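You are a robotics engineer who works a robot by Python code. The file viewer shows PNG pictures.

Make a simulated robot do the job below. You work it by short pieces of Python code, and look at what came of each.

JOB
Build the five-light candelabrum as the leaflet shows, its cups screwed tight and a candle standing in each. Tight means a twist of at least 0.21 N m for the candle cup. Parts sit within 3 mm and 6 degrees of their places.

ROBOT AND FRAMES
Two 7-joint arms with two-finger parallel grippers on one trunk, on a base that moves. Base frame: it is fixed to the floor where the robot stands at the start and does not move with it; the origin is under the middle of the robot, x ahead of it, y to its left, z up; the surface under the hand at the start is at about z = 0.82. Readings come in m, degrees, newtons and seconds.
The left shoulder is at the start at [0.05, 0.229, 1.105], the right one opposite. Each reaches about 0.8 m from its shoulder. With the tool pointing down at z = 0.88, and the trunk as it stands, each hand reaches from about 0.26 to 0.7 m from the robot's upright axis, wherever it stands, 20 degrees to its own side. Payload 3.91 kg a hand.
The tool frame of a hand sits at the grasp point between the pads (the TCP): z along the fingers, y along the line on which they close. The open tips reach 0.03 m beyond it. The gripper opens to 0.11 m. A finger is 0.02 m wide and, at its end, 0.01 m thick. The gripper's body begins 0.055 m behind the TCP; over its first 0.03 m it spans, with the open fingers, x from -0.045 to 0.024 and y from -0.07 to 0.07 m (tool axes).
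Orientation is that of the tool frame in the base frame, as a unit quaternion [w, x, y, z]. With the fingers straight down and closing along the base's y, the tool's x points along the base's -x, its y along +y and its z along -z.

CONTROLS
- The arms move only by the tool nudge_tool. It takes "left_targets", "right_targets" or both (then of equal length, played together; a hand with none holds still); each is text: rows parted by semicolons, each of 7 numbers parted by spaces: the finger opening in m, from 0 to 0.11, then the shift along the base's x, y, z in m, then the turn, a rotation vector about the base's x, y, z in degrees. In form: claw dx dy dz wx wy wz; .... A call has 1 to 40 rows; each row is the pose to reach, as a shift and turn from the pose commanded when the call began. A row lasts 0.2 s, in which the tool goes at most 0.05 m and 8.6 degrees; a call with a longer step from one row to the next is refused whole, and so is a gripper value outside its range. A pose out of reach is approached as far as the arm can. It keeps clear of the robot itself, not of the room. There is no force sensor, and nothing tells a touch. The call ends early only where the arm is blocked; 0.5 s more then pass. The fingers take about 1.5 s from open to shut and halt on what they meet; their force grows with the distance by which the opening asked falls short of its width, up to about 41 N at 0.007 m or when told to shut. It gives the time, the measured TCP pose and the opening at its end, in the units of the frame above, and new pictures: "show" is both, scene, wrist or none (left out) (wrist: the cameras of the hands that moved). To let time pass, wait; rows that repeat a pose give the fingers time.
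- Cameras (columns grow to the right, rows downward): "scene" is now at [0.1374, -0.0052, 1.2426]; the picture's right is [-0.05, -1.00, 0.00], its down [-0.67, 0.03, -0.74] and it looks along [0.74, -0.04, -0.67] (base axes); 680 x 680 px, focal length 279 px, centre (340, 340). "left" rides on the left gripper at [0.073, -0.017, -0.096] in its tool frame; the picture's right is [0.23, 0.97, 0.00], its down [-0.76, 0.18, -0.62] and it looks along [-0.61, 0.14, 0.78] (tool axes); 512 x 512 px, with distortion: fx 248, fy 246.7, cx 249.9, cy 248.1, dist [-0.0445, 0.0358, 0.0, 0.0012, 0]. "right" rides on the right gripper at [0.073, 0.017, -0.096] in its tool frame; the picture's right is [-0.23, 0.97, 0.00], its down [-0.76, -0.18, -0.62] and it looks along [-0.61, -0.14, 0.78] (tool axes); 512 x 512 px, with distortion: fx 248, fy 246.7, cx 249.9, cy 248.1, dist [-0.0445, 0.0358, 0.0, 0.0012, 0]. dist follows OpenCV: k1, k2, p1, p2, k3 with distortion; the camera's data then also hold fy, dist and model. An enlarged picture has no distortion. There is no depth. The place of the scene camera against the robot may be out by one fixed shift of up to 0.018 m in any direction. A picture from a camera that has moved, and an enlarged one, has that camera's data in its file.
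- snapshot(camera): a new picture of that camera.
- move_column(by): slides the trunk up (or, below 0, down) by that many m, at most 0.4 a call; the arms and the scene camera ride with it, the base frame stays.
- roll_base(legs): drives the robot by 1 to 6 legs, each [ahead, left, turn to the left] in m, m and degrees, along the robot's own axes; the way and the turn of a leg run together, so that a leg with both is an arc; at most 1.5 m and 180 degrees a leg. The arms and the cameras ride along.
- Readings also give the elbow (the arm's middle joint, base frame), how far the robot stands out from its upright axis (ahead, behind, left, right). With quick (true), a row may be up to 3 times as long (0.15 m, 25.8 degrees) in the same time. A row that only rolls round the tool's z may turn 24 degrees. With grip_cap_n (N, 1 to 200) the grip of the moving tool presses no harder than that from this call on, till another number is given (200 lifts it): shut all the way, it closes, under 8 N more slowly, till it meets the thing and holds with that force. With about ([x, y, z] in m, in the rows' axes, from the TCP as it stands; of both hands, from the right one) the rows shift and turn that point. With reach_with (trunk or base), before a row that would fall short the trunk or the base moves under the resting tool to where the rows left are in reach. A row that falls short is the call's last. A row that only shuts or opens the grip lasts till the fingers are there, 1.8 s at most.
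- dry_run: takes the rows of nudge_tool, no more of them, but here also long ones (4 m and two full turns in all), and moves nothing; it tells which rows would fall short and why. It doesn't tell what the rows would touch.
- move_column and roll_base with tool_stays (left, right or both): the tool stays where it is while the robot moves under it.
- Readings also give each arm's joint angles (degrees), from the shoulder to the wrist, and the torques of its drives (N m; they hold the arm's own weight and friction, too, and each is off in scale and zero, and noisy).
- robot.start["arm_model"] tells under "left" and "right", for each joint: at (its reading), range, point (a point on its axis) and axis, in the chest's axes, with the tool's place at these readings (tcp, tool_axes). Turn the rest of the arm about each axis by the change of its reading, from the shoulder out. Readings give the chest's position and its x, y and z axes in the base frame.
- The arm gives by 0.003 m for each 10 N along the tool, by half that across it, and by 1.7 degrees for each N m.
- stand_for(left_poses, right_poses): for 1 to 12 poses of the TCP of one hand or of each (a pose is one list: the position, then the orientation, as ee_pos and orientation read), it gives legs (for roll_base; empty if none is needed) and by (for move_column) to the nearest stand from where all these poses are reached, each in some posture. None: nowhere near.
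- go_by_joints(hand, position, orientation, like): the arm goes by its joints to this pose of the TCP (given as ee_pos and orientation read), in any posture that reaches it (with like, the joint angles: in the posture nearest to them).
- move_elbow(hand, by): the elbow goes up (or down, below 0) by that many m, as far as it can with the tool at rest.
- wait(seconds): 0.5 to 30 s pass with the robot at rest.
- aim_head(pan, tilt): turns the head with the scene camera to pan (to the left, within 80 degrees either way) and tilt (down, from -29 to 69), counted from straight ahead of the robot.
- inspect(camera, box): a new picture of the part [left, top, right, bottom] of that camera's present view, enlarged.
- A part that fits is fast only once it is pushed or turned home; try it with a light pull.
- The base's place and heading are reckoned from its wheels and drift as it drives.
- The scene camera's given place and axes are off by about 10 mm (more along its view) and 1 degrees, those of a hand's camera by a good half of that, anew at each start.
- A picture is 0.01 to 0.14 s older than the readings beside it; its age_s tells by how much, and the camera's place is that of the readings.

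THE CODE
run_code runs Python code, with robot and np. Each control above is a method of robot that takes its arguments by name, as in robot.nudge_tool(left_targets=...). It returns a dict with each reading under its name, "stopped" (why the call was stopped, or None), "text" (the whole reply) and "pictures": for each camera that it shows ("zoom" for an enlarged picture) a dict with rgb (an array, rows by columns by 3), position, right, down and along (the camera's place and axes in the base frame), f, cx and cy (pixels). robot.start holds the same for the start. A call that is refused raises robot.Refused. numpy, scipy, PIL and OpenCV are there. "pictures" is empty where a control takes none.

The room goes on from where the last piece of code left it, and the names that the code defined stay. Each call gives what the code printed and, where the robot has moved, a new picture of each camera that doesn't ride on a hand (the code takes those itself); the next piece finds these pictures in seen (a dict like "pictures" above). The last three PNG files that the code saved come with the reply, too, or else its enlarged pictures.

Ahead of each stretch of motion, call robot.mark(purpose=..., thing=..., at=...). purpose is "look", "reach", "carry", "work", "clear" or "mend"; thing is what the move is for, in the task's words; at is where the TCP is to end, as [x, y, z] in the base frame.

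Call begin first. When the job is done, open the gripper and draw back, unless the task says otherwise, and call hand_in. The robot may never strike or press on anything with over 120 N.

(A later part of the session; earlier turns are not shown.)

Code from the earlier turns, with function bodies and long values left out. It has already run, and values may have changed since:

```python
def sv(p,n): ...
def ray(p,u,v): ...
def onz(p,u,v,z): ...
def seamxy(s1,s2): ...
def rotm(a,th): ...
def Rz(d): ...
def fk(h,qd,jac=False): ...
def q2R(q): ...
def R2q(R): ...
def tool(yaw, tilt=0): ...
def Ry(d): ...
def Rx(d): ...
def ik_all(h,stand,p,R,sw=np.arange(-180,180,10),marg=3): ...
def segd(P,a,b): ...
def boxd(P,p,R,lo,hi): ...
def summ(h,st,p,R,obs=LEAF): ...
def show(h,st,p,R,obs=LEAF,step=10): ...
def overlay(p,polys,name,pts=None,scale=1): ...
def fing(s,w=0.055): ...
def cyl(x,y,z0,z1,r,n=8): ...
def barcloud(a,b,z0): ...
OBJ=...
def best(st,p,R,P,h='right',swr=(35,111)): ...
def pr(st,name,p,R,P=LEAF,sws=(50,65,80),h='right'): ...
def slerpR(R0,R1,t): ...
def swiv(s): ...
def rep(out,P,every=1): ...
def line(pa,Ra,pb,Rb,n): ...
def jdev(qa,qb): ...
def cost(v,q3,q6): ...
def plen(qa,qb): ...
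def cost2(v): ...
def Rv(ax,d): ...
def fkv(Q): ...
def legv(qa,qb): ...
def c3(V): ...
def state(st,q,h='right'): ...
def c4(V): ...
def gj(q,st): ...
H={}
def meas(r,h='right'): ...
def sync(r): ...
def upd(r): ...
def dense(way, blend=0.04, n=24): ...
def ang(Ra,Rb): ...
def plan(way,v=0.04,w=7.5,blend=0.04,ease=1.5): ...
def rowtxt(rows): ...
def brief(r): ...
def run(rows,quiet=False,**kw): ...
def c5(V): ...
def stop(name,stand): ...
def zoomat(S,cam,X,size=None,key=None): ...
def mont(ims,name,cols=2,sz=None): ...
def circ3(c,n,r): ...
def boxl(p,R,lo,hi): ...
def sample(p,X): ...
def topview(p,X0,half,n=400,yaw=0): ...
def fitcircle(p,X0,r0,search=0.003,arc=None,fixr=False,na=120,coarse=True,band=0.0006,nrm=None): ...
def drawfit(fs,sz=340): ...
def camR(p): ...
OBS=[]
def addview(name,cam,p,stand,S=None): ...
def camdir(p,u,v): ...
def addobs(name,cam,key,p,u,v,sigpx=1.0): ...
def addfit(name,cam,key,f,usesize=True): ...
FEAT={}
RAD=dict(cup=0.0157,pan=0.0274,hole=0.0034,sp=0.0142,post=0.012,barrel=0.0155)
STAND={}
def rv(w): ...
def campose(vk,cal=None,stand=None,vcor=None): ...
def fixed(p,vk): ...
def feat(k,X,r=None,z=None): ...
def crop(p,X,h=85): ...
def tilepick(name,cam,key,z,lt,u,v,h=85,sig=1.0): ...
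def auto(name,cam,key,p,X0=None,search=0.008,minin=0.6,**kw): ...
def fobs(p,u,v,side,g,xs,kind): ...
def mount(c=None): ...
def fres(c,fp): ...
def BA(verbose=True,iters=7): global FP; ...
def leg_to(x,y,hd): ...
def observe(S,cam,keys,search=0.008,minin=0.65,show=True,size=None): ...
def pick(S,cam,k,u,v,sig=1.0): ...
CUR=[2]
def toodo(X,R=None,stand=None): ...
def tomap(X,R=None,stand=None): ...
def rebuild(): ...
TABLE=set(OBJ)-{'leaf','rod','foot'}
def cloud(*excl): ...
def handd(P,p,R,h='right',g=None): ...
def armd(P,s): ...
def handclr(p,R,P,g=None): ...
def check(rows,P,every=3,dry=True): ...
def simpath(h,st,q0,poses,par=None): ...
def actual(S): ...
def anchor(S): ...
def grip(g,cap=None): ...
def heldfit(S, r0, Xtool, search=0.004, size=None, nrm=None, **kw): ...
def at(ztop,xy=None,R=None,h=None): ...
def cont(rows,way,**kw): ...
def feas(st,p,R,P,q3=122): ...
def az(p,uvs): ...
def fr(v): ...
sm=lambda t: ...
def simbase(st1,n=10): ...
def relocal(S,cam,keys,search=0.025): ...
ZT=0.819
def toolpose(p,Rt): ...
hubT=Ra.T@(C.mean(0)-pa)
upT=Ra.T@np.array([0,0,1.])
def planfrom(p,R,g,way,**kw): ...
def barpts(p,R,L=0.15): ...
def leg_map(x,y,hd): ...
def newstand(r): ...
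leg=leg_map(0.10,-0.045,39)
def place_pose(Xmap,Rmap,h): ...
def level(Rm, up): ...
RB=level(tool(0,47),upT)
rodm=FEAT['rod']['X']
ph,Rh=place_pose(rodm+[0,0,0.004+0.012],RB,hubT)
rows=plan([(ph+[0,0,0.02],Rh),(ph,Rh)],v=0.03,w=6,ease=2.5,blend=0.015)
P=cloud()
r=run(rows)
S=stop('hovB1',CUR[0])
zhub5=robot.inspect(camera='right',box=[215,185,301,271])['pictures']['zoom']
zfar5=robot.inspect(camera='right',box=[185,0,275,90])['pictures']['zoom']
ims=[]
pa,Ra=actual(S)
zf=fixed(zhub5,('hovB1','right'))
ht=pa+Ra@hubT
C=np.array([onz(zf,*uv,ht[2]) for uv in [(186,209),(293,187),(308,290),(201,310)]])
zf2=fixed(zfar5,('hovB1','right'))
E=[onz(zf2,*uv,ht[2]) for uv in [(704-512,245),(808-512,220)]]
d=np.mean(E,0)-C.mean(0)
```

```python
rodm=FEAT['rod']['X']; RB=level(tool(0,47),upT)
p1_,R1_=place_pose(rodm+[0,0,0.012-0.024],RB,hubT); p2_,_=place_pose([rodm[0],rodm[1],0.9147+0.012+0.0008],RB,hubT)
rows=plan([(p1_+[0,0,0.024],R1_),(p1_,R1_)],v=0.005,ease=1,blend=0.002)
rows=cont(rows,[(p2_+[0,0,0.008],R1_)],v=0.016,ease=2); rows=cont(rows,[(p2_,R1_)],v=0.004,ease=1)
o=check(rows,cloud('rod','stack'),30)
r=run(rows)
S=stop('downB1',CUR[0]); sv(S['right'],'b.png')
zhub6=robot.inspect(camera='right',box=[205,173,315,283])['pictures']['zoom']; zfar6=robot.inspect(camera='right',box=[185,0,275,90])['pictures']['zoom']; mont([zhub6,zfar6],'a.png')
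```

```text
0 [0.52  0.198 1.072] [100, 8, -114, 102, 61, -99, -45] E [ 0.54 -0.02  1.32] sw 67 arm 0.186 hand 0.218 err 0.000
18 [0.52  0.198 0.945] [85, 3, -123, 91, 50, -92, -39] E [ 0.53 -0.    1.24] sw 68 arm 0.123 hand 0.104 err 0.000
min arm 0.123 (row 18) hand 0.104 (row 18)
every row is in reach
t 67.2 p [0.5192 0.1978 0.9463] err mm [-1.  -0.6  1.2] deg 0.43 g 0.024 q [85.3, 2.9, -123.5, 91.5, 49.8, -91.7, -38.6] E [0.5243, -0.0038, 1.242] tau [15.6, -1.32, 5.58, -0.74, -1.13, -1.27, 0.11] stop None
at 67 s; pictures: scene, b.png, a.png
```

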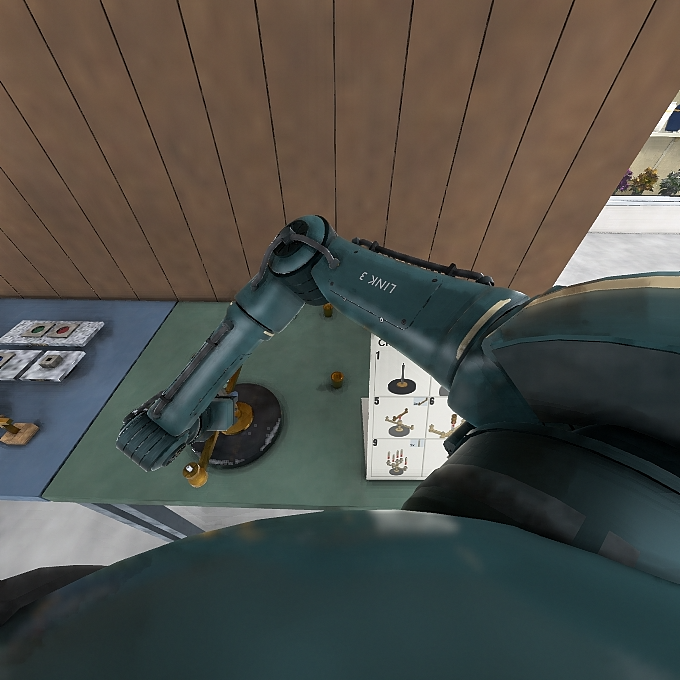

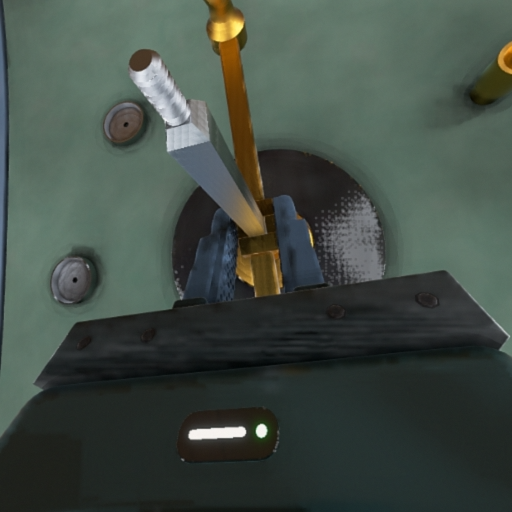

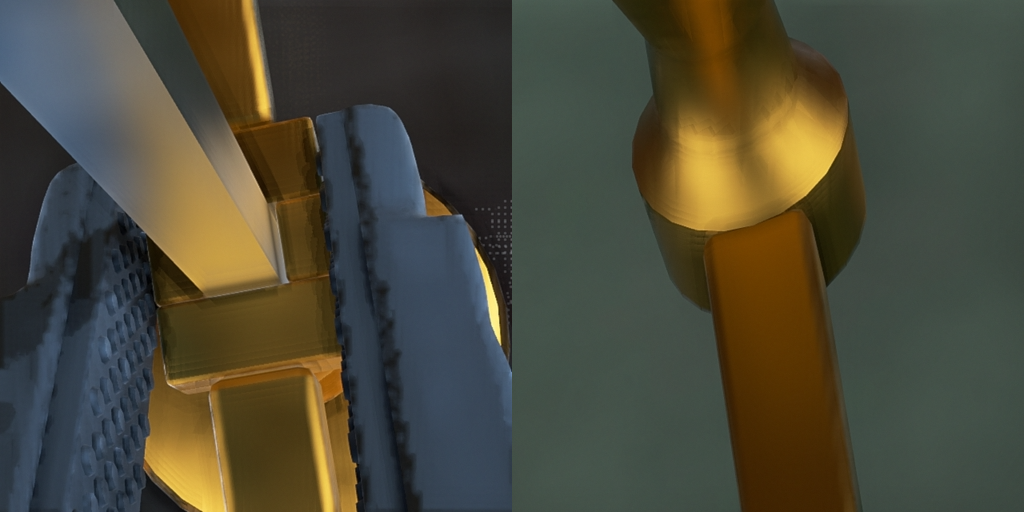

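```python
robot.mark(purpose="clear",thing="long arm",at=[0.5,0.19,1.1])
r=grip(0.05)
rodm=FEAT['rod']['X']
OBJ['arm1']=barcloud(rodm[:2]+[0.15,0],rodm[:2]-[0.15,0],0.9147)
BAR=np.array([0.507,-0.555,0.836])
def ride(p,R,st0,st1):
    B=Rz(st1[2]-st0[2]); return np.array([st1[0],st1[1],st1[3]-st0[3]])+B@(np.array(p)-[st0[0],st0[1],0]),B@R
Pn=cloud('barrel')
for hd,yb,yaw in [(-12,-0.045,45),(-25,-0.045,45),(-25,-0.045,70),(-40,-0.045,45)]:
    stR=(H['st'][0],yb,hd,1.275)
    pk,Rk=toodo(BAR-0.018*tool(yaw,33)[:,2],tool(yaw,33))
    pa_,Ra_=ride(pk*[1,1,0]+[0,-0.01,1.18],Rk,stR,H['st'])
    rows=planfrom(H['p'],H['R'],0.05,[(H['p']+[-0.003,0,0.16],H['R'],0.06),(pa_,Ra_,0.064)],blend=0.05)
    o=simpath('right',H['st'],H['q'],[(p,R) for p,R,g in rows]); print(hd,yb,yaw,pa_); rep(o,cloud(),50)
    o=simpath('right',stR,o[-1]['q'],line(pk*[1,1,0]+[0,-0.01,1.18],Rk,pk,Rk,9)); rep(o,Pn,4)
```

```text
t 68.0 p [0.5193 0.1979 0.9464] err mm [-0.9 -0.5  1.3] deg 0.42 g 0.0499 q [85.2, 2.9, -123.4, 91.4, 49.7, -91.6, -38.7] E [0.5243, -0.0038, 1.242] tau [12.65, -0.92, 4.41, 0.25, -0.48, -0.53, 0.05] stop None
-12 -0.045 45 [ 0.7608 -0.0941  1.1848]
0 [0.52  0.198 0.958] [86, 3, -122, 92, 51, -93, -40] E [ 0.53 -0.01  1.25] sw 68 arm 0.073 hand 0.018 err 0.000
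17 [ 0.755 -0.088  1.183] [43, 62, -10, 85, 90, -99, -172] E [ 0.54 -0.34  1.19] sw 130 arm 0.051 hand 0.184 err 0.009
0 [ 0.488 -0.576  1.157] [41, 62, -10, 84, 90, -98, -172] E [ 0.16 -0.57  1.18] sw 129 arm 0.265 hand 0.093 err 0.014
4 [ 0.487 -0.576  1.027] [25, 62, -13, 82, 90, -81, -172] E [ 0.13 -0.56  1.15] sw 117 arm 0.180 hand 0.028 err 0.029
8 [ 0.487 -0.571  0.89 ] [21, 55, -23, 68, 90, -66, -172] E [ 0.14 -0.54  1.11] sw 111 arm 0.124 hand 0.028 err 0.039
-25 -0.045 45 [0.7549 0.0551 1.1848]
0 [0.52  0.198 0.957] [86, 3, -122, 92, 50, -93, -40] E [ 0.53 -0.01  1.25] sw 68 arm 0.072 hand 0.018 err 0.000
19 [0.749 0.059 1.183] [68, 47, -38, 72, 90, -95, -172] E [ 0.58 -0.24  1.21] sw 127 arm 0.074 hand 0.224 err 0.007
0 [ 0.487 -0.577  1.158] [66, 47, -39, 71, 90, -94, -172] E [ 0.15 -0.56  1.2 ] sw 126 arm 0.266 hand 0.094 err 0.015
4 [ 0.487 -0.575  1.028] [54, 47, -44, 69, 90, -80, -172] E [ 0.13 -0.55  1.16] sw 117 arm 0.181 hand 0.029 err 0.031
8 [ 0.487 -0.571  0.892] [47, 40, -48, 54, 90, -67, -172] E [ 0.14 -0.52  1.12] sw 114 arm 0.125 hand 0.029 err 0.041
-25 -0.045 70 [0.7586 0.0572 1.1848]
0 [0.52  0.198 0.958] [86, 3, -122, 92, 50, -93, -40] E [ 0.53 -0.01  1.25] sw 68 arm 0.073 hand 0.018 err 0.000
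22 [0.748 0.063 1.182] [73, 38, -36, 54, 90, -109, -172] E [ 0.59 -0.19  1.22] sw 134 arm 0.086 hand 0.229 err 0.013
0 [ 0.49  -0.575  1.163] [74, 38, -39, 51, 90, -109, -172] E [ 0.2  -0.54  1.22] sw 132 arm 0.259 hand 0.096 err 0.020
4 [ 0.49  -0.577  1.046] [65, 38, -45, 49, 90, -98, -172] E [ 0.19 -0.54  1.18] sw 123 arm 0.184 hand 0.034 err 0.049
8 [ 0.489 -0.573  0.913] [59, 31, -50, 32, 90, -85, -172] E [ 0.21 -0.51  1.14] sw 118 arm 0.132 hand 0.036 err 0.062
-40 -0.045 45 [0.7066 0.2204 1.1848]
0 [0.52  0.198 0.957] [86, 3, -122, 92, 50, -93, -40] E [ 0.53 -0.01  1.25] sw 68 arm 0.072 hand 0.018 err 0.000
21 [0.7   0.22  1.183] [81, 23, -51, 50, 90, -92, -172] E [ 0.58 -0.1   1.25] sw 125 arm 0.105 hand 0.175 err 0.007
0 [ 0.486 -0.577  1.16 ] [80, 23, -52, 47, 90, -92, -172] E [ 0.15 -0.52  1.24] sw 125 arm 0.268 hand 0.096 err 0.017
4 [ 0.486 -0.575  1.034] [70, 22, -57, 44, 90, -81, -172] E [ 0.14 -0.51  1.19] sw 120 arm 0.184 hand 0.031 err 0.037
8 [ 0.485 -0.57   0.903] [64, 11, -57, 20, 90, -71, -172] E [ 0.18 -0.47  1.15] sw 121 arm 0.129 hand 0.031 err 0.052
at 68 s; pictures: scene
```

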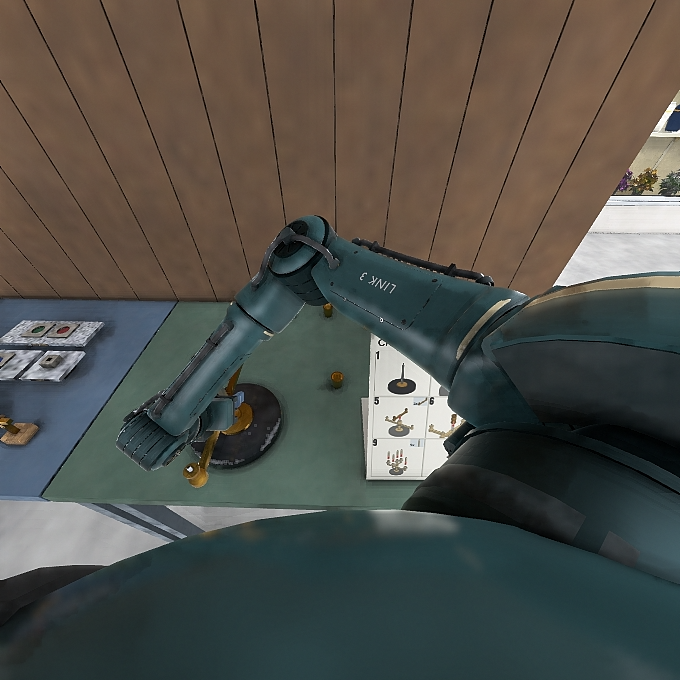

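```python
F180=Rz(180)
for hd,yb,yaw in [(-10,-0.15,70),(-10,-0.15,50),(-20,-0.17,60),(0,-0.17,60)]:
    stR=(0.11,yb,hd,1.275); Rk=tool(yaw,42)@F180
    pk,Rk=toodo(BAR-0.018*Rk[:,2],Rk); hi=pk*[1,1,0]+[0,-0.01,1.17]
    Rride=toodo(pk,tool(yaw,10)@F180)[1]
    pa_,Ra_=ride(hi,Rride,stR,H['st'])
    rows=planfrom(H['p'],H['R'],0.05,[(H['p']+[-0.003,0,0.16],H['R'],0.06),(pa_,Ra_,0.064)],blend=0.05)
    o=simpath('right',H['st'],H['q'],[(p,R) for p,R,g in rows]); print(hd,yb,yaw,pa_,len(rows),'min hand',min(handclr(s['p'],s['R'],cloud()) for s in o[3:])); rep(o[-1:],cloud(),50)
    o=simpath('right',stR,o[-1]['q'],line(hi,Rride,pk+[0,-.01,.08],Rk,8)+line(pk+[0,-.01,.08],Rk,pk,Rk,3)); rep(o,Pn,4)
```

```text
-10 -0.15 70 [ 0.681  -0.0531  1.1748] 16 min hand 0.017827330381487917
0 [ 0.681 -0.053  1.175] [111, 70, -102, 97, 106, -91, -51] E [ 0.55 -0.34  1.32] sw 90 arm 0.182 hand 0.105 err 0.000
0 [ 0.49  -0.586  1.14 ] [108, 72, -103, 97, 107, -85, -54] E [ 0.18 -0.69  1.31] sw 88 arm 0.238 hand 0.085 err 0.000
4 [ 0.49  -0.586  1.02 ] [90, 75, -107, 92, 119, -62, -73] E [ 0.17 -0.69  1.27] sw 78 arm 0.172 hand 0.055 err 0.000
8 [ 0.49  -0.582  0.903] [67, 67, -102, 75, 142, -52, -102] E [ 0.2  -0.68  1.22] sw 67 arm 0.157 hand 0.036 err 0.000
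10 [ 0.49  -0.576  0.849] [58, 61, -99, 67, 145, -50, -108] E [ 0.21 -0.67  1.18] sw 65 arm 0.141 hand 0.021 err 0.000
-10 -0.15 50 [ 0.677  -0.0544  1.1748] 18 min hand 0.01776099553014827
0 [ 0.677 -0.054  1.175] [112, 72, -102, 101, 103, -89, -29] E [ 0.55 -0.35  1.32] sw 90 arm 0.181 hand 0.101 err 0.000
0 [ 0.486 -0.583  1.14 ] [109, 74, -104, 103, 103, -82, -31] E [ 0.16 -0.69  1.3 ] sw 89 arm 0.240 hand 0.095 err 0.000
4 [ 0.486 -0.583  1.02 ] [92, 80, -109, 102, 110, -51, -48] E [ 0.14 -0.69  1.27] sw 78 arm 0.177 hand 0.046 err 0.000
8 [ 0.486 -0.58   0.903] [67, 73, -105, 88, 140, -31, -85] E [ 0.16 -0.69  1.23] sw 65 arm 0.154 hand 0.029 err 0.000
10 [ 0.486 -0.573  0.849] [56, 67, -100, 80, 146, -29, -94] E [ 0.18 -0.68  1.19] sw 63 arm 0.133 hand 0.021 err 0.000
-20 -0.17 60 [0.6547 0.0568 1.1748] 16 min hand 0.018013818135062237
0 [0.655 0.057 1.175] [106, 53, -97, 92, 106, -87, -40] E [ 0.58 -0.26  1.33] sw 86 arm 0.186 hand 0.152 err 0.000
0 [ 0.488 -0.585  1.14 ] [102, 55, -98, 93, 106, -81, -42] E [ 0.17 -0.7   1.31] sw 86 arm 0.240 hand 0.091 err 0.000
4 [ 0.488 -0.585  1.02 ] [84, 60, -98, 91, 112, -58, -57] E [ 0.15 -0.7   1.25] sw 82 arm 0.175 hand 0.050 err 0.000
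8 [ 0.488 -0.581  0.903] [63, 55, -92, 77, 128, -47, -84] E [ 0.16 -0.69  1.19] sw 79 arm 0.156 hand 0.034 err 0.000
10 [ 0.488 -0.575  0.849] [56, 50, -90, 68, 130, -45, -91] E [ 0.17 -0.67  1.15] sw 79 arm 0.138 hand 0.021 err 0.000
0 -0.17 60 [ 0.6565 -0.1381  1.1748] 18 min hand 0.017621503105884406
0 [ 0.656 -0.138  1.175] [117, 87, -103, 109, 102, -95, -35] E [ 0.5  -0.42  1.29] sw 97 arm 0.164 hand 0.083 err 0.000
0 [ 0.488 -0.585  1.14 ] [115, 90, -105, 110, 102, -88, -38] E [ 0.18 -0.71  1.28] sw 95 arm 0.240 hand 0.091 err 0.000
4 [ 0.488 -0.585  1.02 ] [102, 95, -118, 107, 110, -56, -57] E [ 0.15 -0.71  1.26] sw 80 arm 0.175 hand 0.050 err 0.000
8 [ 0.488 -0.581  0.903] [81, 84, -126, 91, 153, -34, -103] E [ 0.21 -0.71  1.26] sw 55 arm 0.156 hand 0.034 err 0.000
10 [ 0.488 -0.575  0.849] [58, 77, -109, 84, 162, -31, -113] E [ 0.23 -0.7   1.22] sw 52 arm 0.138 hand 0.021 err 0.000
at 68 s; pictures: none, as the robot has not moved
```

```python
stR=(0.112,-0.17,-20,1.275); yawk=60; Rk=tool(yawk,42)@F180
pk,Rk=toodo(BAR-0.018*Rk[:,2],Rk); hi=pk*[1,1,0]+[0,-0.01,1.17]; Rride=toodo(pk,tool(yawk,10)@F180)[1]
pa_,Ra_=ride(hi,Rride,stR,H['st'])
rows=plan([(H['p']+[-0.003,0,0.165],H['R'],0.06),(pa_,Ra_,0.064)],blend=0.04,ease=2); o=check(rows,cloud(),3)
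robot.mark(purpose="reach",thing="barrel spacer",at=pk.tolist())
r=run(rows)
S=stop('afterB1',CUR[0])
addview('afterB1','scene',S['scene'],CUR[0]); zc=zoomat({'scene':fixed(S['scene'],('afterB1','scene')),'z':{}},'scene',rodm*[1,1,0]+[0,0,.93],size=230); sv(zc,'a.png')
feat('n1',[rodm[0]-0.15,rodm[1],0.9647],None,'stud1');feat('f1',[rodm[0]+0.15,rodm[1],0.9647],None,'stud1')
ims=[];observe(S,'scene',['n1','f1','rod','disc'],search=0.004,minin=0.8); mont(ims,'b.png',5,250)
```

```text
0 [0.52  0.198 0.954] [86, 3, -122, 92, 50, -93, -40] E [ 0.53 -0.    1.25] sw 68 arm 0.069 hand 0.016 err 0.000
3 [0.518 0.198 1.06 ] [97, 8, -114, 101, 59, -100, -44] E [ 0.54 -0.02  1.31] sw 69 arm 0.160 hand 0.022 err 0.000
6 [0.546 0.169 1.124] [104, 19, -106, 105, 72, -98, -43] E [ 0.56 -0.08  1.35] sw 72 arm 0.198 hand 0.060 err 0.000
9 [0.582 0.131 1.141] [106, 32, -103, 103, 83, -93, -40] E [ 0.58 -0.15  1.35] sw 76 arm 0.198 hand 0.102 err 0.000
12 [0.618 0.093 1.158] [107, 44, -100, 99, 94, -89, -40] E [ 0.59 -0.21  1.34] sw 82 arm 0.194 hand 0.151 err 0.000
15 [0.651 0.058 1.173] [106, 53, -98, 93, 105, -87, -40] E [ 0.58 -0.26  1.33] sw 86 arm 0.187 hand 0.145 err 0.000
16 [0.654 0.055 1.175] [106, 53, -98, 92, 106, -87, -40] E [ 0.58 -0.26  1.33] sw 86 arm 0.187 hand 0.145 err 0.000
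min arm 0.069 (row 0) hand 0.016 (row 0)
every row is in reach
t 72.0 p [0.654  0.0544 1.1746] err mm [ 0.3 -0.7 -0.2] deg 0.42 g 0.0641 q [98.1, 53.5, -86.6, 92.3, 101.6, -92.0, -38.2] E [0.5844, -0.2597, 1.31] tau [12.43, -1.58, 5.92, -0.48, -0.03, 0.13, 0.08] stop None
disc [0.5288 0.209  0.8425] r 0.0992 inl 0.93
at 72 s; pictures: scene, a.png, b.png
```

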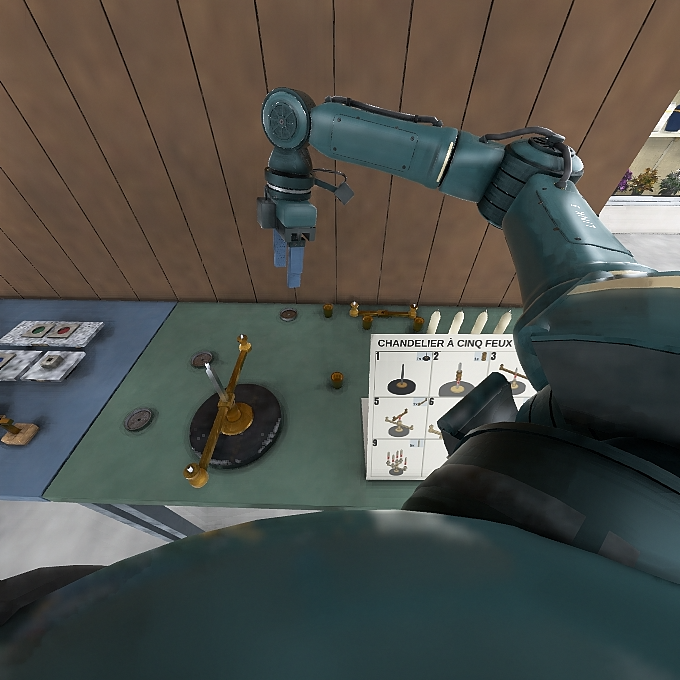

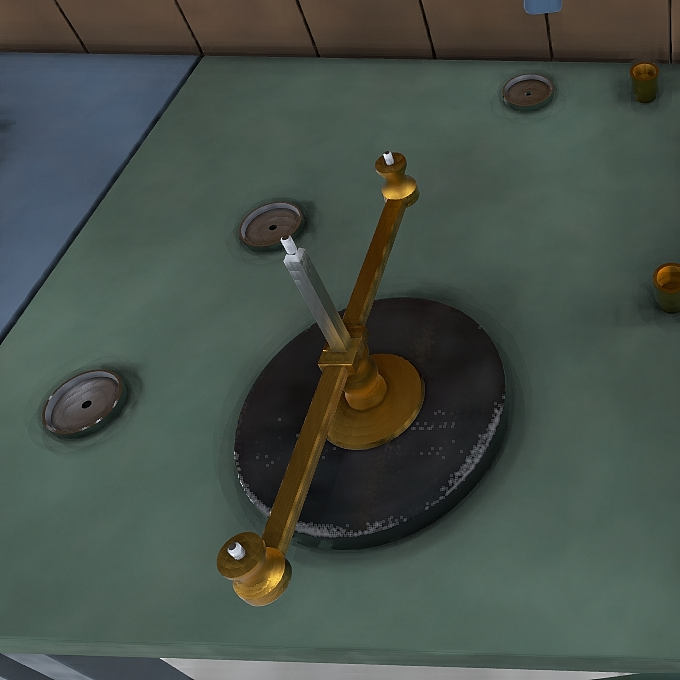

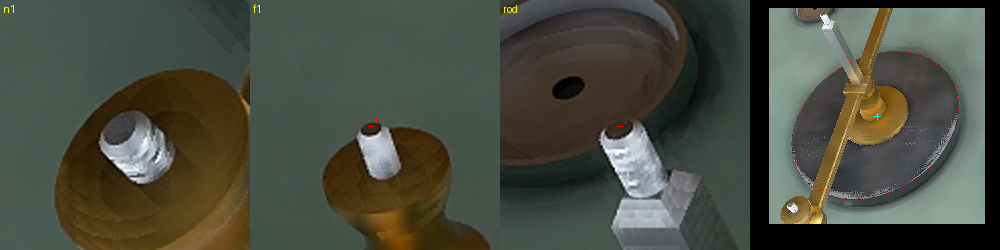

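```python
OBS[:]=[o for o in OBS if o['view']!=('afterB1','scene')]
leg=leg_to(*stR[:3]); print(leg)
r=robot.roll_base(legs=[leg]); newstand(r); brief(r); print(r['robot x, y, heading'],r['stopped'],r['left_ee_pos'])
S=stop('R0',CUR[0]); sv(S['right'],'b.png')
RAD['barrel']=0.0175; feat('barrel',[0.507,-0.555,0.855],'barrel')
addview('R0','right',S['right'],CUR[0],S);addview('R0','scene',S['scene'],CUR[0])
z1=zoomat({'right':fixed(S['right'],('R0','right')),'z':{}},'right',FEAT['barrel']['X']); z2=zoomat({'scene':fixed(S['scene'],('R0','scene')),'z':{}},'scene',FEAT['barrel']['X'])
mont([z1,z2],'a.png')
```

```text
[-0.011822057533957417, -0.1319746536590041, -58.1]
t 75.3 p [ 0.5076 -0.5712  1.1741] err mm [0. 0. 0.] deg 0.00 g 0.0641 q [98.1, 53.5, -86.6, 92.4, 101.6, -92.0, -38.1] E [0.2123, -0.6918, 1.3099] tau [12.92, -1.28, 5.98, -0.67, 0.07, 0.14, 0.06] stop None
[0.1123, -0.172, -17.4] None [0.5083, -0.0419, 1.2688]
at 75 s; pictures: scene, b.png, a.png
```

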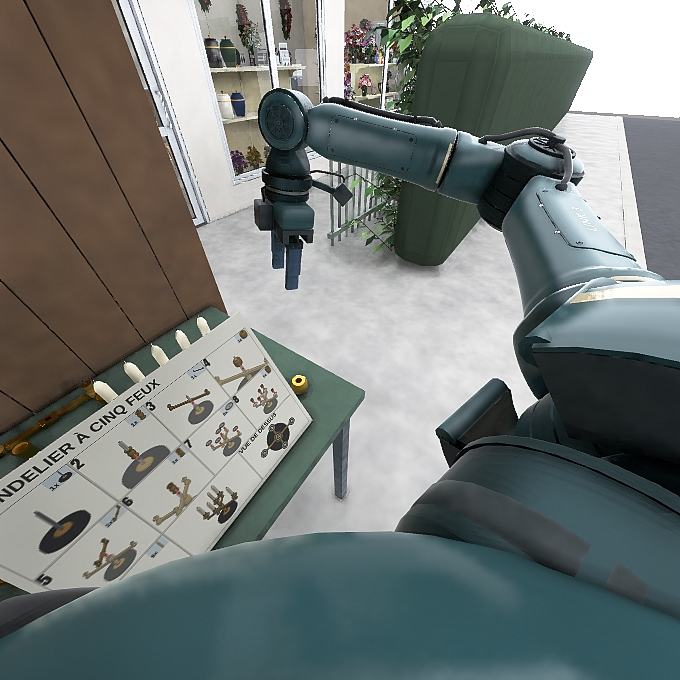

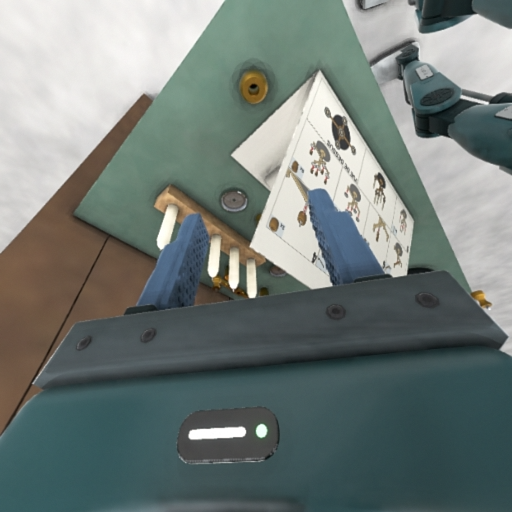

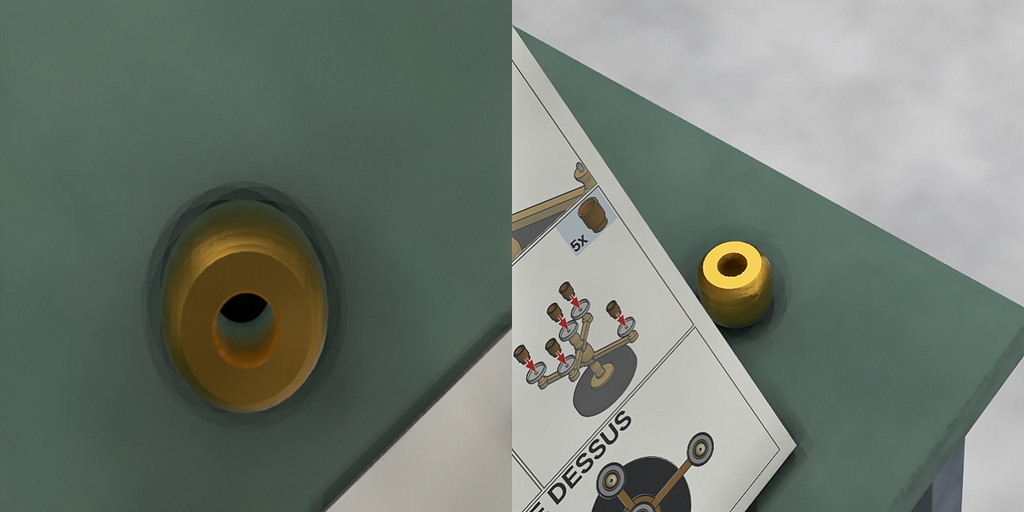

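```python
relocal(S,'right',['pan5'])
ims=[]
observe(S,'right',['pan5','plateR','leafTR','cand5','cand1'],search=0.004,minin=0.8)
observe(S,'scene',['leafTR','cand5'],search=0.004,minin=0.8)
for cam,z,uv in (('right',z1,(245,328)),('scene',z2,(220*680/512,264*680/512))):
    zf=fixed(z,('R0',cam)); f=fitcircle(zf,onz(zf,*uv,0.855),0.0172,search=0.002,band=0.0012); print(f['c'],f['r'],f['inl']); ims.append(drawfit(f,250)); addfit('R0',cam,'barrel',f)
mont(ims,'a.png',5,250)
```

```text
pan5 [ 6.6 15.6] 0.94 | 
drift [ -6.6 -15.6] -0.0 res [-0. -0. -0.]
pan5 [ 0.6853 -0.4212  0.8276] r 0.0279 inl 0.97 
pan5h [ 0.6858 -0.4207  0.8207] r 0.0035 inl 1.00 
[ 0.5127 -0.5595  0.855 ] 0.016980234239800385 0.48333333333333334
[ 0.5116 -0.554   0.855 ] 0.01597094074380217 1.0
at 75 s; pictures: a.png
```

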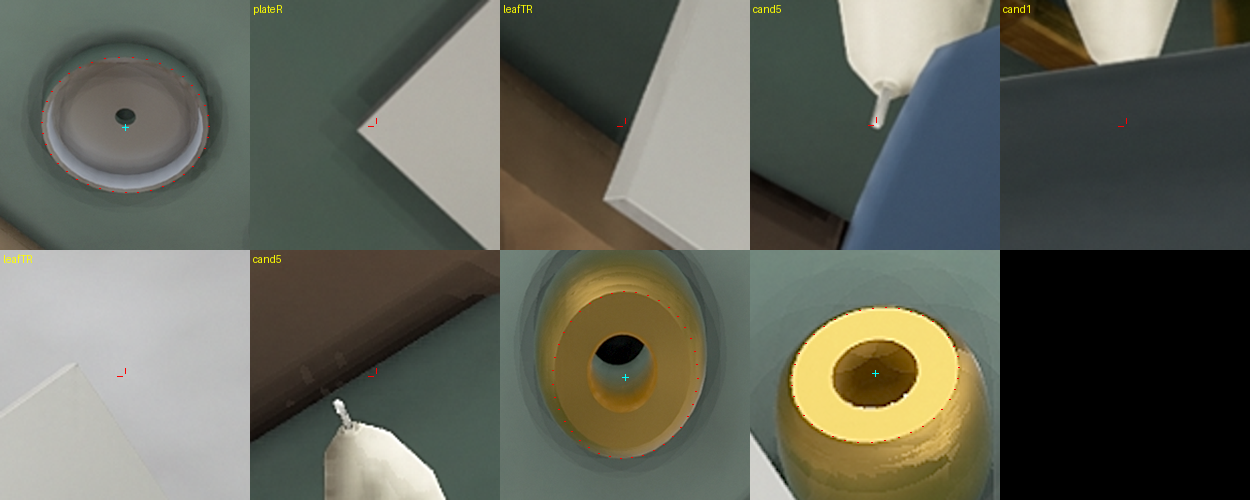

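```python
RAD['barrel']=0.016; ims=[]
zf=fixed(z1,('R0','right')); f=fitcircle(zf,onz(zf,244,326,0.855),0.016,search=0.001); print(f['c'],f['r'],f['inl']); ims.append(drawfit(f,250)); addfit('R0','right','barrel',f)
for k,uv in dict(plateR=(357,130),leafTR=(604,200),cand5=(877,126)).items(): pick(S,'right',k,*uv,1.5)
for k,uv in dict(leafTR=(73,363),cand5=(338,403)).items(): pick(S,'scene',k,*uv,1.5)
BA(); rebuild(); print(FEAT['barrel'],FEAT['leafTR'],FEAT['cand5']); anchor(S)
bt=FEAT['barrel']['X']; BAR=np.array([bt[0],bt[1],(bt[2]+ZT)/2])
Rk=tool(yawk,42)@F180; pk,Rk=toodo(BAR-0.016*Rk[:,2],Rk); pre=pk-0.04*Rk[:,2]+[0,0,.02]
rows=plan([(pre+[0,0,.07],Rk),(pre,Rk)],ease=2); o=check(rows,cloud('barrel'),3); print(handclr(pk,Rk,cloud('barrel'),0.064))
mont(ims,'a.png',5,250)
```

```text
[ 0.5125 -0.5607  0.855 ] 0.01591129735053919 0.925
chi2 88 n 132 fp [ 0.0001  0.0097  0.0296 -0.0014] fchi 5.6
right [-1.1  1.6 -4.4] [ 0.71 -0.75 -0.42] +- [0.2 0.4 0.9] [0.05 0.05 0.06]
scene [  9.8   3.8 -10.9] [-0.33  0.01  0.05] +- [0.9 1.1 1. ] [0.07 0.07 0.07]
stand {4: [-3.07, 10.37, 1.33], 5: [3.48, -3.44, -0.31]} view [(('R0', 'right'), [0.02, 0.39, 0.13, 0.06, -0.09, 0.02]), (('R0', 'scene'), [0.04, -0.84, 0.6, -0.07, -0.03, -0.06])]
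z {'cand': (0.9698, 0.0012), 'cup': (0.8532, 0.001), 'hole': (0.8202, 0.0011), 'pan': (0.8261, 0.0011), 'plate': (0.8201, 0.0011), 'stud': (0.8682, 0.001)} r {'barrel': 0.01604, 'cup': 0.01598, 'disc': 0.09917, 'hole': 0.00351, 'pan': 0.02799, 'sp': 0.01447}
worst [(('s1', 'right'), 'leafTR', 2.0, 5.4), (('s1', 'right'), 'cand5', 1.0, 1.3), (('s1', 'right'), 'b2R', 1.1, 1.1), (('A0', 'scene'), 'disc', 0.5, 1.1)]
{'X': array([ 0.5083, -0.5557,  0.8515]), 'r': 'barrel', 'z': None, 'sd': array([0.0009, 0.0009, 0.0014])} {'X': array([ 0.5766, -0.4993,  1.0807]), 'r': None, 'z': None, 'sd': array([0.0007, 0.0007, 0.001 ])} {'X': array([ 0.7763, -0.5093,  0.9698]), 'r': None, 'z': 'cand', 'sd': array([0.0009, 0.0008, 0.0012])}
anchor shift mm [-0.4  0.6  0.3] deg 0.10
0 [ 0.506 -0.571  1.165] [97, 55, -87, 93, 102, -90, -39] E [ 0.2  -0.69  1.3 ] sw 93 arm 0.254 hand 0.101 err 0.000
3 [ 0.497 -0.579  1.056] [81, 64, -88, 95, 108, -66, -53] E [ 0.16 -0.71  1.26] sw 88 arm 0.198 hand 0.074 err 0.000
6 [ 0.49  -0.585  0.937] [61, 61, -86, 82, 124, -50, -80] E [ 0.15 -0.7   1.2 ] sw 82 arm 0.186 hand 0.045 err 0.000
8 [ 0.49  -0.585  0.897] [56, 58, -85, 76, 126, -48, -86] E [ 0.16 -0.69  1.18] sw 81 arm 0.176 hand 0.044 err 0.000
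min arm 0.176 (row 8) hand 0.044 (row 7)
every row is in reach
0.018314626326188632
at 75 s; pictures: scene, a.png
```

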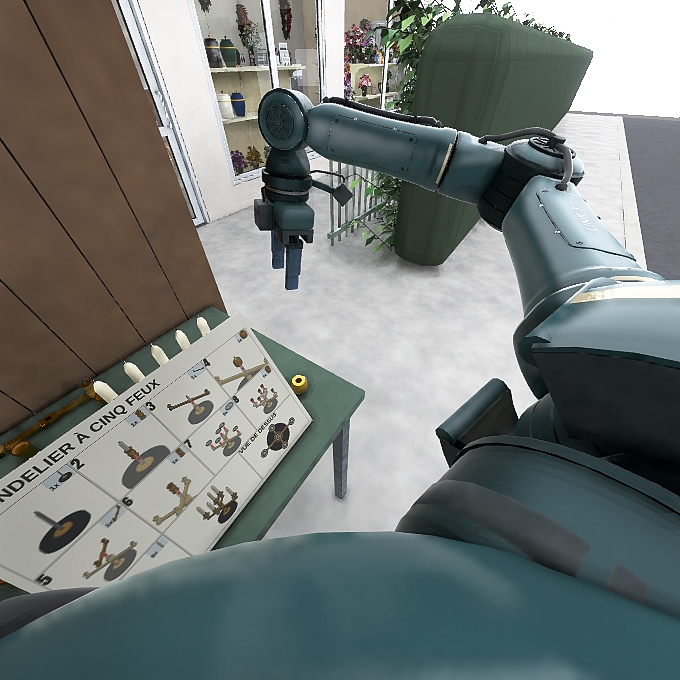

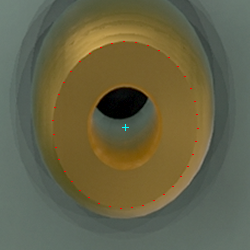

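```python
ZT=0.8185
BAR=np.array([bt[0],bt[1],0.836]); Rk=tool(yawk,42)@F180; pk,Rk=toodo(BAR-0.020*Rk[:,2],Rk); pre=pk-0.02*Rk[:,2]+[0,0,.02]
rows=plan([(pre+[0,0,.08],Rk),(pre,Rk),(pk-0.005*Rk[:,2]+[0,0,.003],Rk)],ease=2.5,blend=0.02); rows=cont(rows,[(pk,Rk)],v=0.006,ease=1); o=check(rows,cloud('barrel'),30)
r=run(rows); r=grip(0.0,30)
S=stop('gripK',CUR[0]); sv(S['right'],'b.png')
addview('gripK','right',S['right'],CUR[0],S); addview('gripK','scene',S['scene'],CUR[0])
zk=robot.inspect(camera='right',box=[195,160,335,300])['pictures']['zoom']; z2=zoomat({'scene':fixed(S['scene'],('R0','scene')),'z':{}},'scene',FEAT['barrel']['X']); mont([zk,z2],'a.png')
```

```text
0 [ 0.507 -0.571  1.167] [98, 54, -87, 93, 102, -90, -39] E [ 0.21 -0.69  1.31] sw 93 arm 0.256 hand 0.102 err 0.000
13 [ 0.502 -0.564  0.851] [50, 51, -82, 69, 124, -46, -88] E [ 0.18 -0.67  1.15] sw 83 arm 0.143 hand 0.023 err 0.000
min arm 0.143 (row 13) hand 0.023 (row 13)
every row is in reach
t 78.4 p [ 0.5014 -0.5648  0.8517] err mm [-0.2 -0.6  0.8] deg 0.26 g 0.0641 q [51.4, 51.0, -83.9, 69.7, 125.4, -45.4, -88.7] E [0.1792, -0.6748, 1.1498] tau [11.0, 4.15, 5.18, 1.02, 0.4, 0.11, 0.06] stop None
t 80.0 p [ 0.5015 -0.5648  0.8516] err mm [-0.1 -0.6  0.7] deg 0.13 g 0.0399 q [51.5, 50.9, -83.9, 69.6, 125.4, -45.5, -88.6] E [0.1829, -0.6759, 1.1532] tau [11.05, 4.22, 5.22, 1.1, 0.55, 0.07, -0.04] stop None
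at 80 s; pictures: scene, b.png, a.png
```

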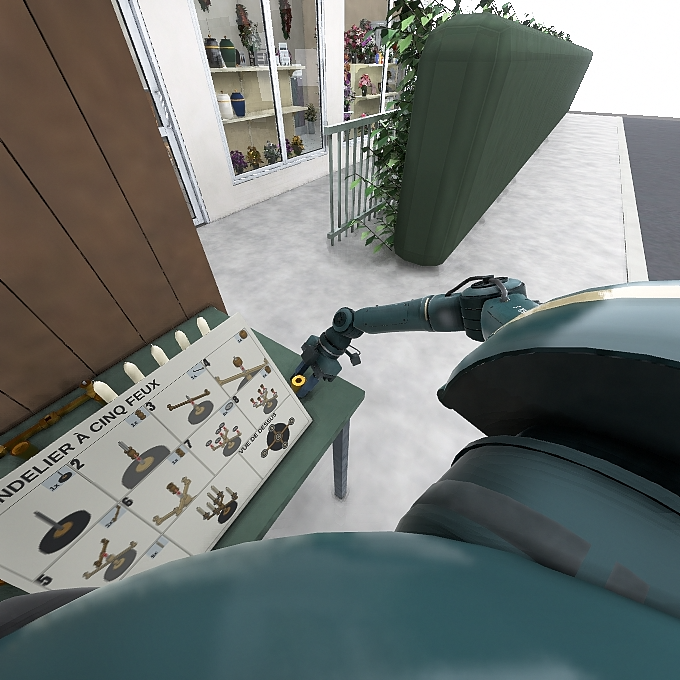

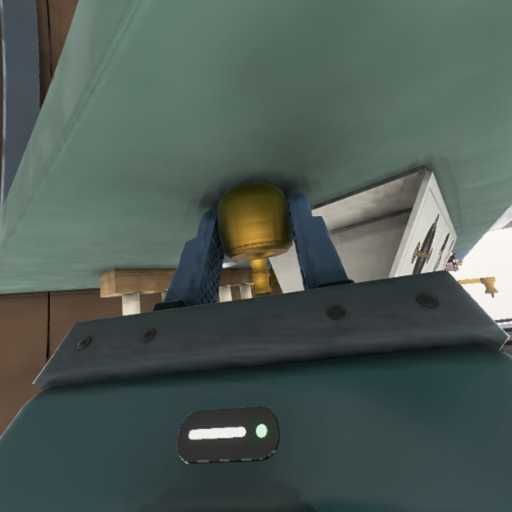

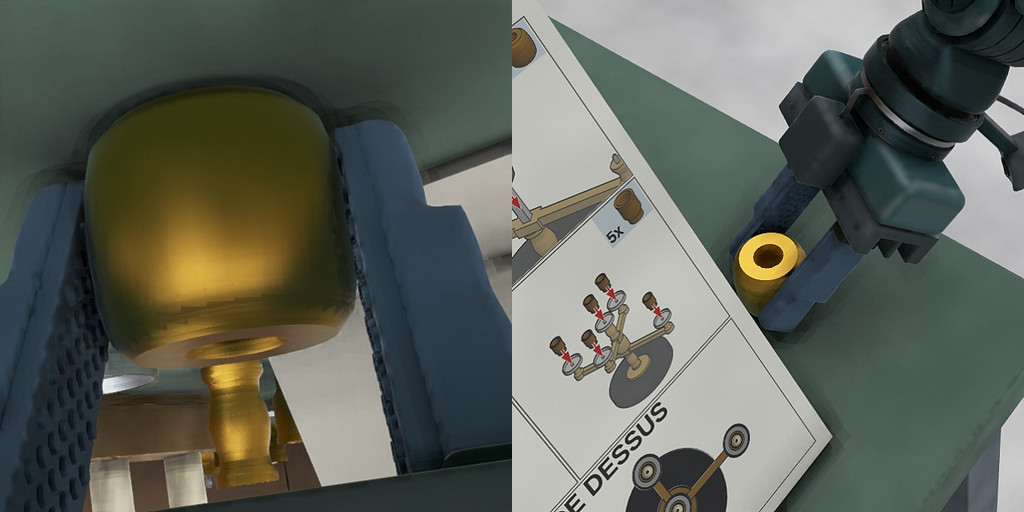

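```python
pa,Ra=actual(S); kT=Ra.T@(FEAT['barrel']['X']-pa); upK=Ra.T@[0,0,1]; print(kT,upK)
zt=toolpose(zk,np.eye(3)); a,b=ray(zt,133,360),ray(zt,340,328); m=(a+b)/np.linalg.norm(a+b); d=0.016/np.sin(np.arccos(a@b)/2); print('by size',zt['position']+m*d)
overlay(zt,[circ3(kT,upK,0.016),circ3(kT-0.033*upK,upK,0.016),circ3(kT-0.0165*upK,upK,0.02)],'a.png')
OBJ.pop('barrel');TABLE.discard('barrel')
Pm=np.vstack([v for k,v in OBJ.items() if k not in('rod','stack')])
for stP,yaw in [((0.10,-0.045,39,1.275),45),((0.10,-0.045,39,1.275),65),((0.10,-0.02,45,1.275),45),((0.10,-0.08,45,1.275),45)]:
    Rp=tool(yaw,42)@F180; ph=rodm+[0,0,.045]-Rp@kT; pl=rodm*[1,1,0]+[0,0,.961]-Rp@kT
    hi=H['p']+[0,-0.005,0.33]
    o=simpath('right',H['st'],H['q'],line(H['p'],H['R'],hi,H['R'],10)); rep(o[-1:],cloud())
    pr_,Rr_=ride(hi,H['R'],H['st'],stP)
    o=simpath('right',stP,o[-1]['q'],line(pr_,Rr_,ph,Rp,10)+line(ph,Rp,pl,Rp,5)); print(stP,yaw,pr_); rep(o,Pm,5)
```

```text
[-0.0097  0.0001  0.0095] [-0.668  -0.001  -0.7441]
by size [-0.0111 -0.      0.0064]
0 [ 0.502 -0.569  1.181] [84, 66, -75, 94, 121, -73, -52] E [ 0.14 -0.71  1.27] sw 98 arm 0.283 hand 0.112 err 0.000
(0.1, -0.045, 39, 1.275) 45 [0.6456 0.0601 1.176 ]
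0 [0.633 0.074 1.167] [84, 67, -76, 101, 116, -65, -41] E [ 0.56 -0.32  1.26] sw 97 arm 0.124 hand 0.105 err 0.000
5 [0.57  0.143 1.122] [83, 58, -85, 122, 64, -56, 36] E [ 0.58 -0.28  1.26] sw 92 arm 0.115 hand 0.102 err 0.000
10 [0.52  0.198 1.061] [76, 34, -90, 120, 35, -82, 83] E [ 0.58 -0.15  1.21] sw 95 arm 0.071 hand 0.102 err 0.000
14 [0.52  0.198 0.962] [66, 32, -97, 112, 21, -74, 87] E [ 0.57 -0.15  1.16] sw 95 arm 0.023 hand 0.002 err 0.000
0 [ 0.502 -0.569  1.181] [84, 66, -75, 94, 121, -73, -52] E [ 0.14 -0.71  1.27] sw 98 arm 0.283 hand 0.112 err 0.000
(0.1, -0.045, 39, 1.275) 65 [0.6456 0.0601 1.176 ]
0 [0.633 0.074 1.167] [84, 67, -76, 100, 117, -67, -44] E [ 0.57 -0.32  1.26] sw 97 arm 0.123 hand 0.109 err 0.000
5 [0.572 0.141 1.122] [83, 60, -84, 118, 77, -50, 15] E [ 0.58 -0.29  1.26] sw 92 arm 0.116 hand 0.093 err 0.000
10 [0.523 0.196 1.061] [75, 43, -88, 120, 41, -64, 61] E [ 0.59 -0.2   1.22] sw 95 arm 0.075 hand 0.102 err 0.000
14 [0.523 0.196 0.962] [64, 40, -93, 113, 26, -56, 64] E [ 0.57 -0.19  1.17] sw 95 arm 0.019 hand 0.002 err 0.000
0 [ 0.502 -0.569  1.181] [84, 66, -75, 94, 121, -73, -52] E [ 0.14 -0.71  1.27] sw 98 arm 0.283 hand 0.112 err 0.000
(0.1, -0.02, 45, 1.275) 45 [0.6316 0.1416 1.176 ]
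0 [0.62  0.147 1.167] [84, 69, -76, 101, 116, -65, -42] E [ 0.59 -0.25  1.27] sw 97 arm 0.125 hand 0.140 err 0.000
5 [0.564 0.176 1.122] [82, 67, -84, 127, 64, -55, 36] E [ 0.59 -0.24  1.26] sw 92 arm 0.118 hand 0.126 err 0.000
10 [0.519 0.198 1.061] [74, 46, -89, 130, 33, -85, 86] E [ 0.6  -0.14  1.21] sw 95 arm 0.075 hand 0.102 err 0.000
14 [0.52  0.198 0.962] [64, 44, -97, 121, 18, -76, 91] E [ 0.59 -0.14  1.17] sw 94 arm 0.023 hand 0.002 err 0.000
0 [ 0.502 -0.569  1.181] [84, 66, -75, 94, 121, -73, -52] E [ 0.14 -0.71  1.27] sw 98 arm 0.283 hand 0.112 err 0.000
(0.1, -0.08, 45, 1.275) 45 [0.6316 0.0816 1.176 ]
0 [0.62  0.093 1.167] [84, 68, -76, 101, 116, -65, -41] E [ 0.59 -0.31  1.26] sw 97 arm 0.125 hand 0.111 err 0.000
5 [0.564 0.152 1.122] [83, 59, -85, 121, 63, -56, 38] E [ 0.6  -0.26  1.26] sw 92 arm 0.117 hand 0.108 err 0.000
10 [0.52  0.198 1.061] [77, 36, -89, 118, 35, -84, 85] E [ 0.6  -0.14  1.21] sw 95 arm 0.075 hand 0.102 err 0.000
14 [0.52  0.198 0.962] [67, 34, -96, 110, 22, -75, 90] E [ 0.58 -0.14  1.17] sw 94 arm 0.024 hand 0.002 err 0.000
at 80 s; pictures: a.png
```

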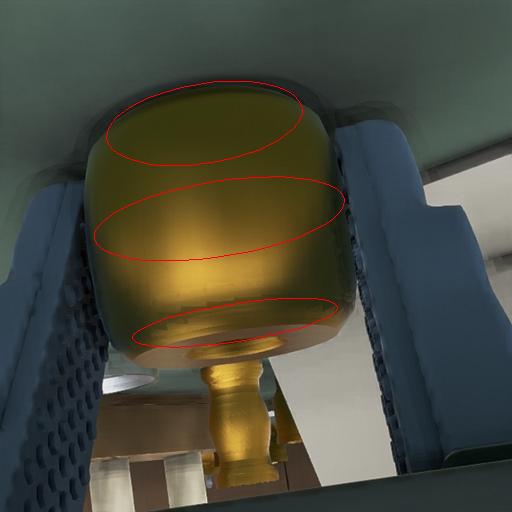

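```python
kT=np.array([-0.0115,0,0.0068])
for stP,yaw in [((0.10,-0.045,39,1.275),25),((0.10,0.05,32,1.275),25),((0.10,0.05,25,1.275),30),((0.10,0.1,25,1.275),30),((0.10,0.03,30,1.275),-30)]:
    Rp=tool(yaw,42)@F180; ph=rodm+[0,0,.045]-Rp@kT; pl=rodm*[1,1,0]+[0,0,.963]-Rp@kT
    hi=H['p']+[0,-0.005,0.33]
    o=simpath('right',H['st'],H['q'],line(H['p'],H['R'],hi,H['R'],10))
    pr_,Rr_=ride(hi,H['R'],H['st'],stP)
    o=simpath('right',stP,o[-1]['q'],line(pr_,Rr_,ph,Rp,10)+line(ph,Rp,pl,Rp,5)); print(stP,yaw,pr_); rep(o[9:],Pm,5)
```

```text
(0.1, -0.045, 39, 1.275) 25 [0.6456 0.0601 1.176 ]
0 [0.517 0.202 1.083] [79, 25, -88, 114, 38, -100, 99] E [ 0.57 -0.1   1.22] sw 96 arm 0.079 hand 0.113 err 0.000
5 [0.517 0.202 0.96 ] [70, 23, -101, 106, 26, -88, 107] E [ 0.56 -0.1   1.17] sw 93 arm 0.032 hand 0.002 err 0.000
(0.1, 0.05, 32, 1.275) 25 [0.6543 0.0879 1.176 ]
0 [0.517 0.202 1.083] [77, 32, -88, 128, 36, -100, 97] E [ 0.57 -0.1   1.21] sw 97 arm 0.073 hand 0.113 err 0.000
5 [0.517 0.202 0.96 ] [68, 31, -102, 118, 20, -89, 104] E [ 0.55 -0.1   1.17] sw 94 arm 0.026 hand 0.002 err 0.000
(0.1, 0.05, 25, 1.275) 30 [0.6548 0.02   1.176 ]
0 [0.518 0.201 1.083] [78, 27, -88, 123, 36, -93, 89] E [ 0.55 -0.13  1.21] sw 97 arm 0.075 hand 0.116 err 0.000
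5 [0.518 0.201 0.96 ] [67, 26, -101, 114, 20, -82, 95] E [ 0.53 -0.13  1.16] sw 96 arm 0.028 hand 0.002 err 0.000
(0.1, 0.1, 25, 1.275) 30 [0.6548 0.07   1.176 ]
0 [0.518 0.201 1.083] [76, 36, -88, 132, 35, -93, 88] E [ 0.54 -0.13  1.21] sw 97 arm 0.074 hand 0.116 err 0.000
5 [0.518 0.201 0.96 ] [65, 35, -101, 123, 16, -81, 94] E [ 0.53 -0.13  1.16] sw 96 arm 0.028 hand 0.002 err 0.000
(0.1, 0.03, 30, 1.275) -30 [0.6553 0.0485 1.176 ]
0 [0.518 0.215 1.083] [92, 4, -101, 93, 68, -115, 145] E [0.53 0.01 1.28] sw 81 arm 0.161 hand 0.123 err 0.000
5 [0.518 0.215 0.96 ] [80, 1, -111, 84, 59, -104, 148] E [0.51 0.02 1.21] sw 80 arm 0.106 hand 0.002 err 0.000
at 80 s; pictures: none, as the robot has not moved
```

```python
robot.mark(purpose="carry",thing="barrel spacer",at=[0.52,0.205,0.96])
hi=H['p']+[0,-0.012,0.315]
rows=plan([(H['p']+[-0.003,-0.012,0.1],H['R']),(hi,H['R'])],ease=2); o=check(rows,cloud(),30)
r=run(rows)
leg=leg_map(0.095,-0.02,42); print(leg)
r=robot.roll_base(legs=[leg]); newstand(r); brief(r); print(r['robot x, y, heading'],r['stopped'])
STAND[CUR[0]]=STAND[4].copy()
S=stop('D0',CUR[0]); sv(S['right'],'b.png')
relocal(S,'scene',['cup1','disc','pan1','pan2'])
ims=[]
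observe(S,'scene',['rod','cup1','pan1','pan2','disc','b2L'],search=0.005,minin=0.8)
mont(ims,'a.png',5,250)
```

```text
0 [ 0.501 -0.565  0.861] [52, 52, -83, 71, 125, -46, -87] E [ 0.18 -0.68  1.15] sw 82 arm 0.146 hand 0.032 err 0.000
9 [ 0.502 -0.576  1.166] [82, 67, -74, 94, 121, -72, -54] E [ 0.14 -0.71  1.27] sw 97 arm 0.277 hand 0.106 err 0.000
min arm 0.146 (row 0) hand 0.032 (row 0)
every row is in reach
t 82.4 p [ 0.5007 -0.5765  1.1658] err mm [-0.9 -0.3 -0.1] deg 0.26 g 0.0399 q [85.8, 67.2, -79.1, 93.9, 122.1, -71.1, -54.7] E [0.1392, -0.7118, 1.269] tau [12.33, 0.16, 7.66, -0.16, 0.82, 0.64, 0.09] stop None
[0.013955873536021565, 0.1610214851302524, 59.70603665797621]
t 85.6 p [0.6385 0.0971 1.1653] err mm [0. 0. 0.] deg 0.00 g 0.0399 q [85.8, 67.2, -79.1, 93.9, 122.1, -71.0, -54.8] E [0.5662, -0.2834, 1.2718] tau [11.78, 0.82, 7.66, -0.2, 0.88, 0.61, 0.03] stop None
[0.0939, -0.02, 40.8] None
cup1 [-4.4 -4.9] 0.98 | disc [-3.1 -4.2] 0.92 | pan1 [-2.  -6.7] 0.42 | pan2 [-3.7 -7.3] 0.35 | 
drift [3.7 4.4] 0.3 res [-0.  -0.   0.   0.   0.3]
cup1 [ 0.6462 -0.0167  0.8532] r 0.0159 inl 0.97 
pan1 [0.534  0.4427 0.827 ] r 0.0270 inl 0.68 REJ
pan1h [0.5351 0.4442 0.8201] r 0.0035 inl 1.00 
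pan2 [0.7197 0.3636 0.827 ] r 0.0270 inl 0.68 REJ
pan2h [0.7213 0.3646 0.8201] r 0.0035 inl 1.00 
disc [0.5297 0.2081 0.8412] r 0.0993 inl 0.85
at 86 s; pictures: scene, b.png, a.png
```

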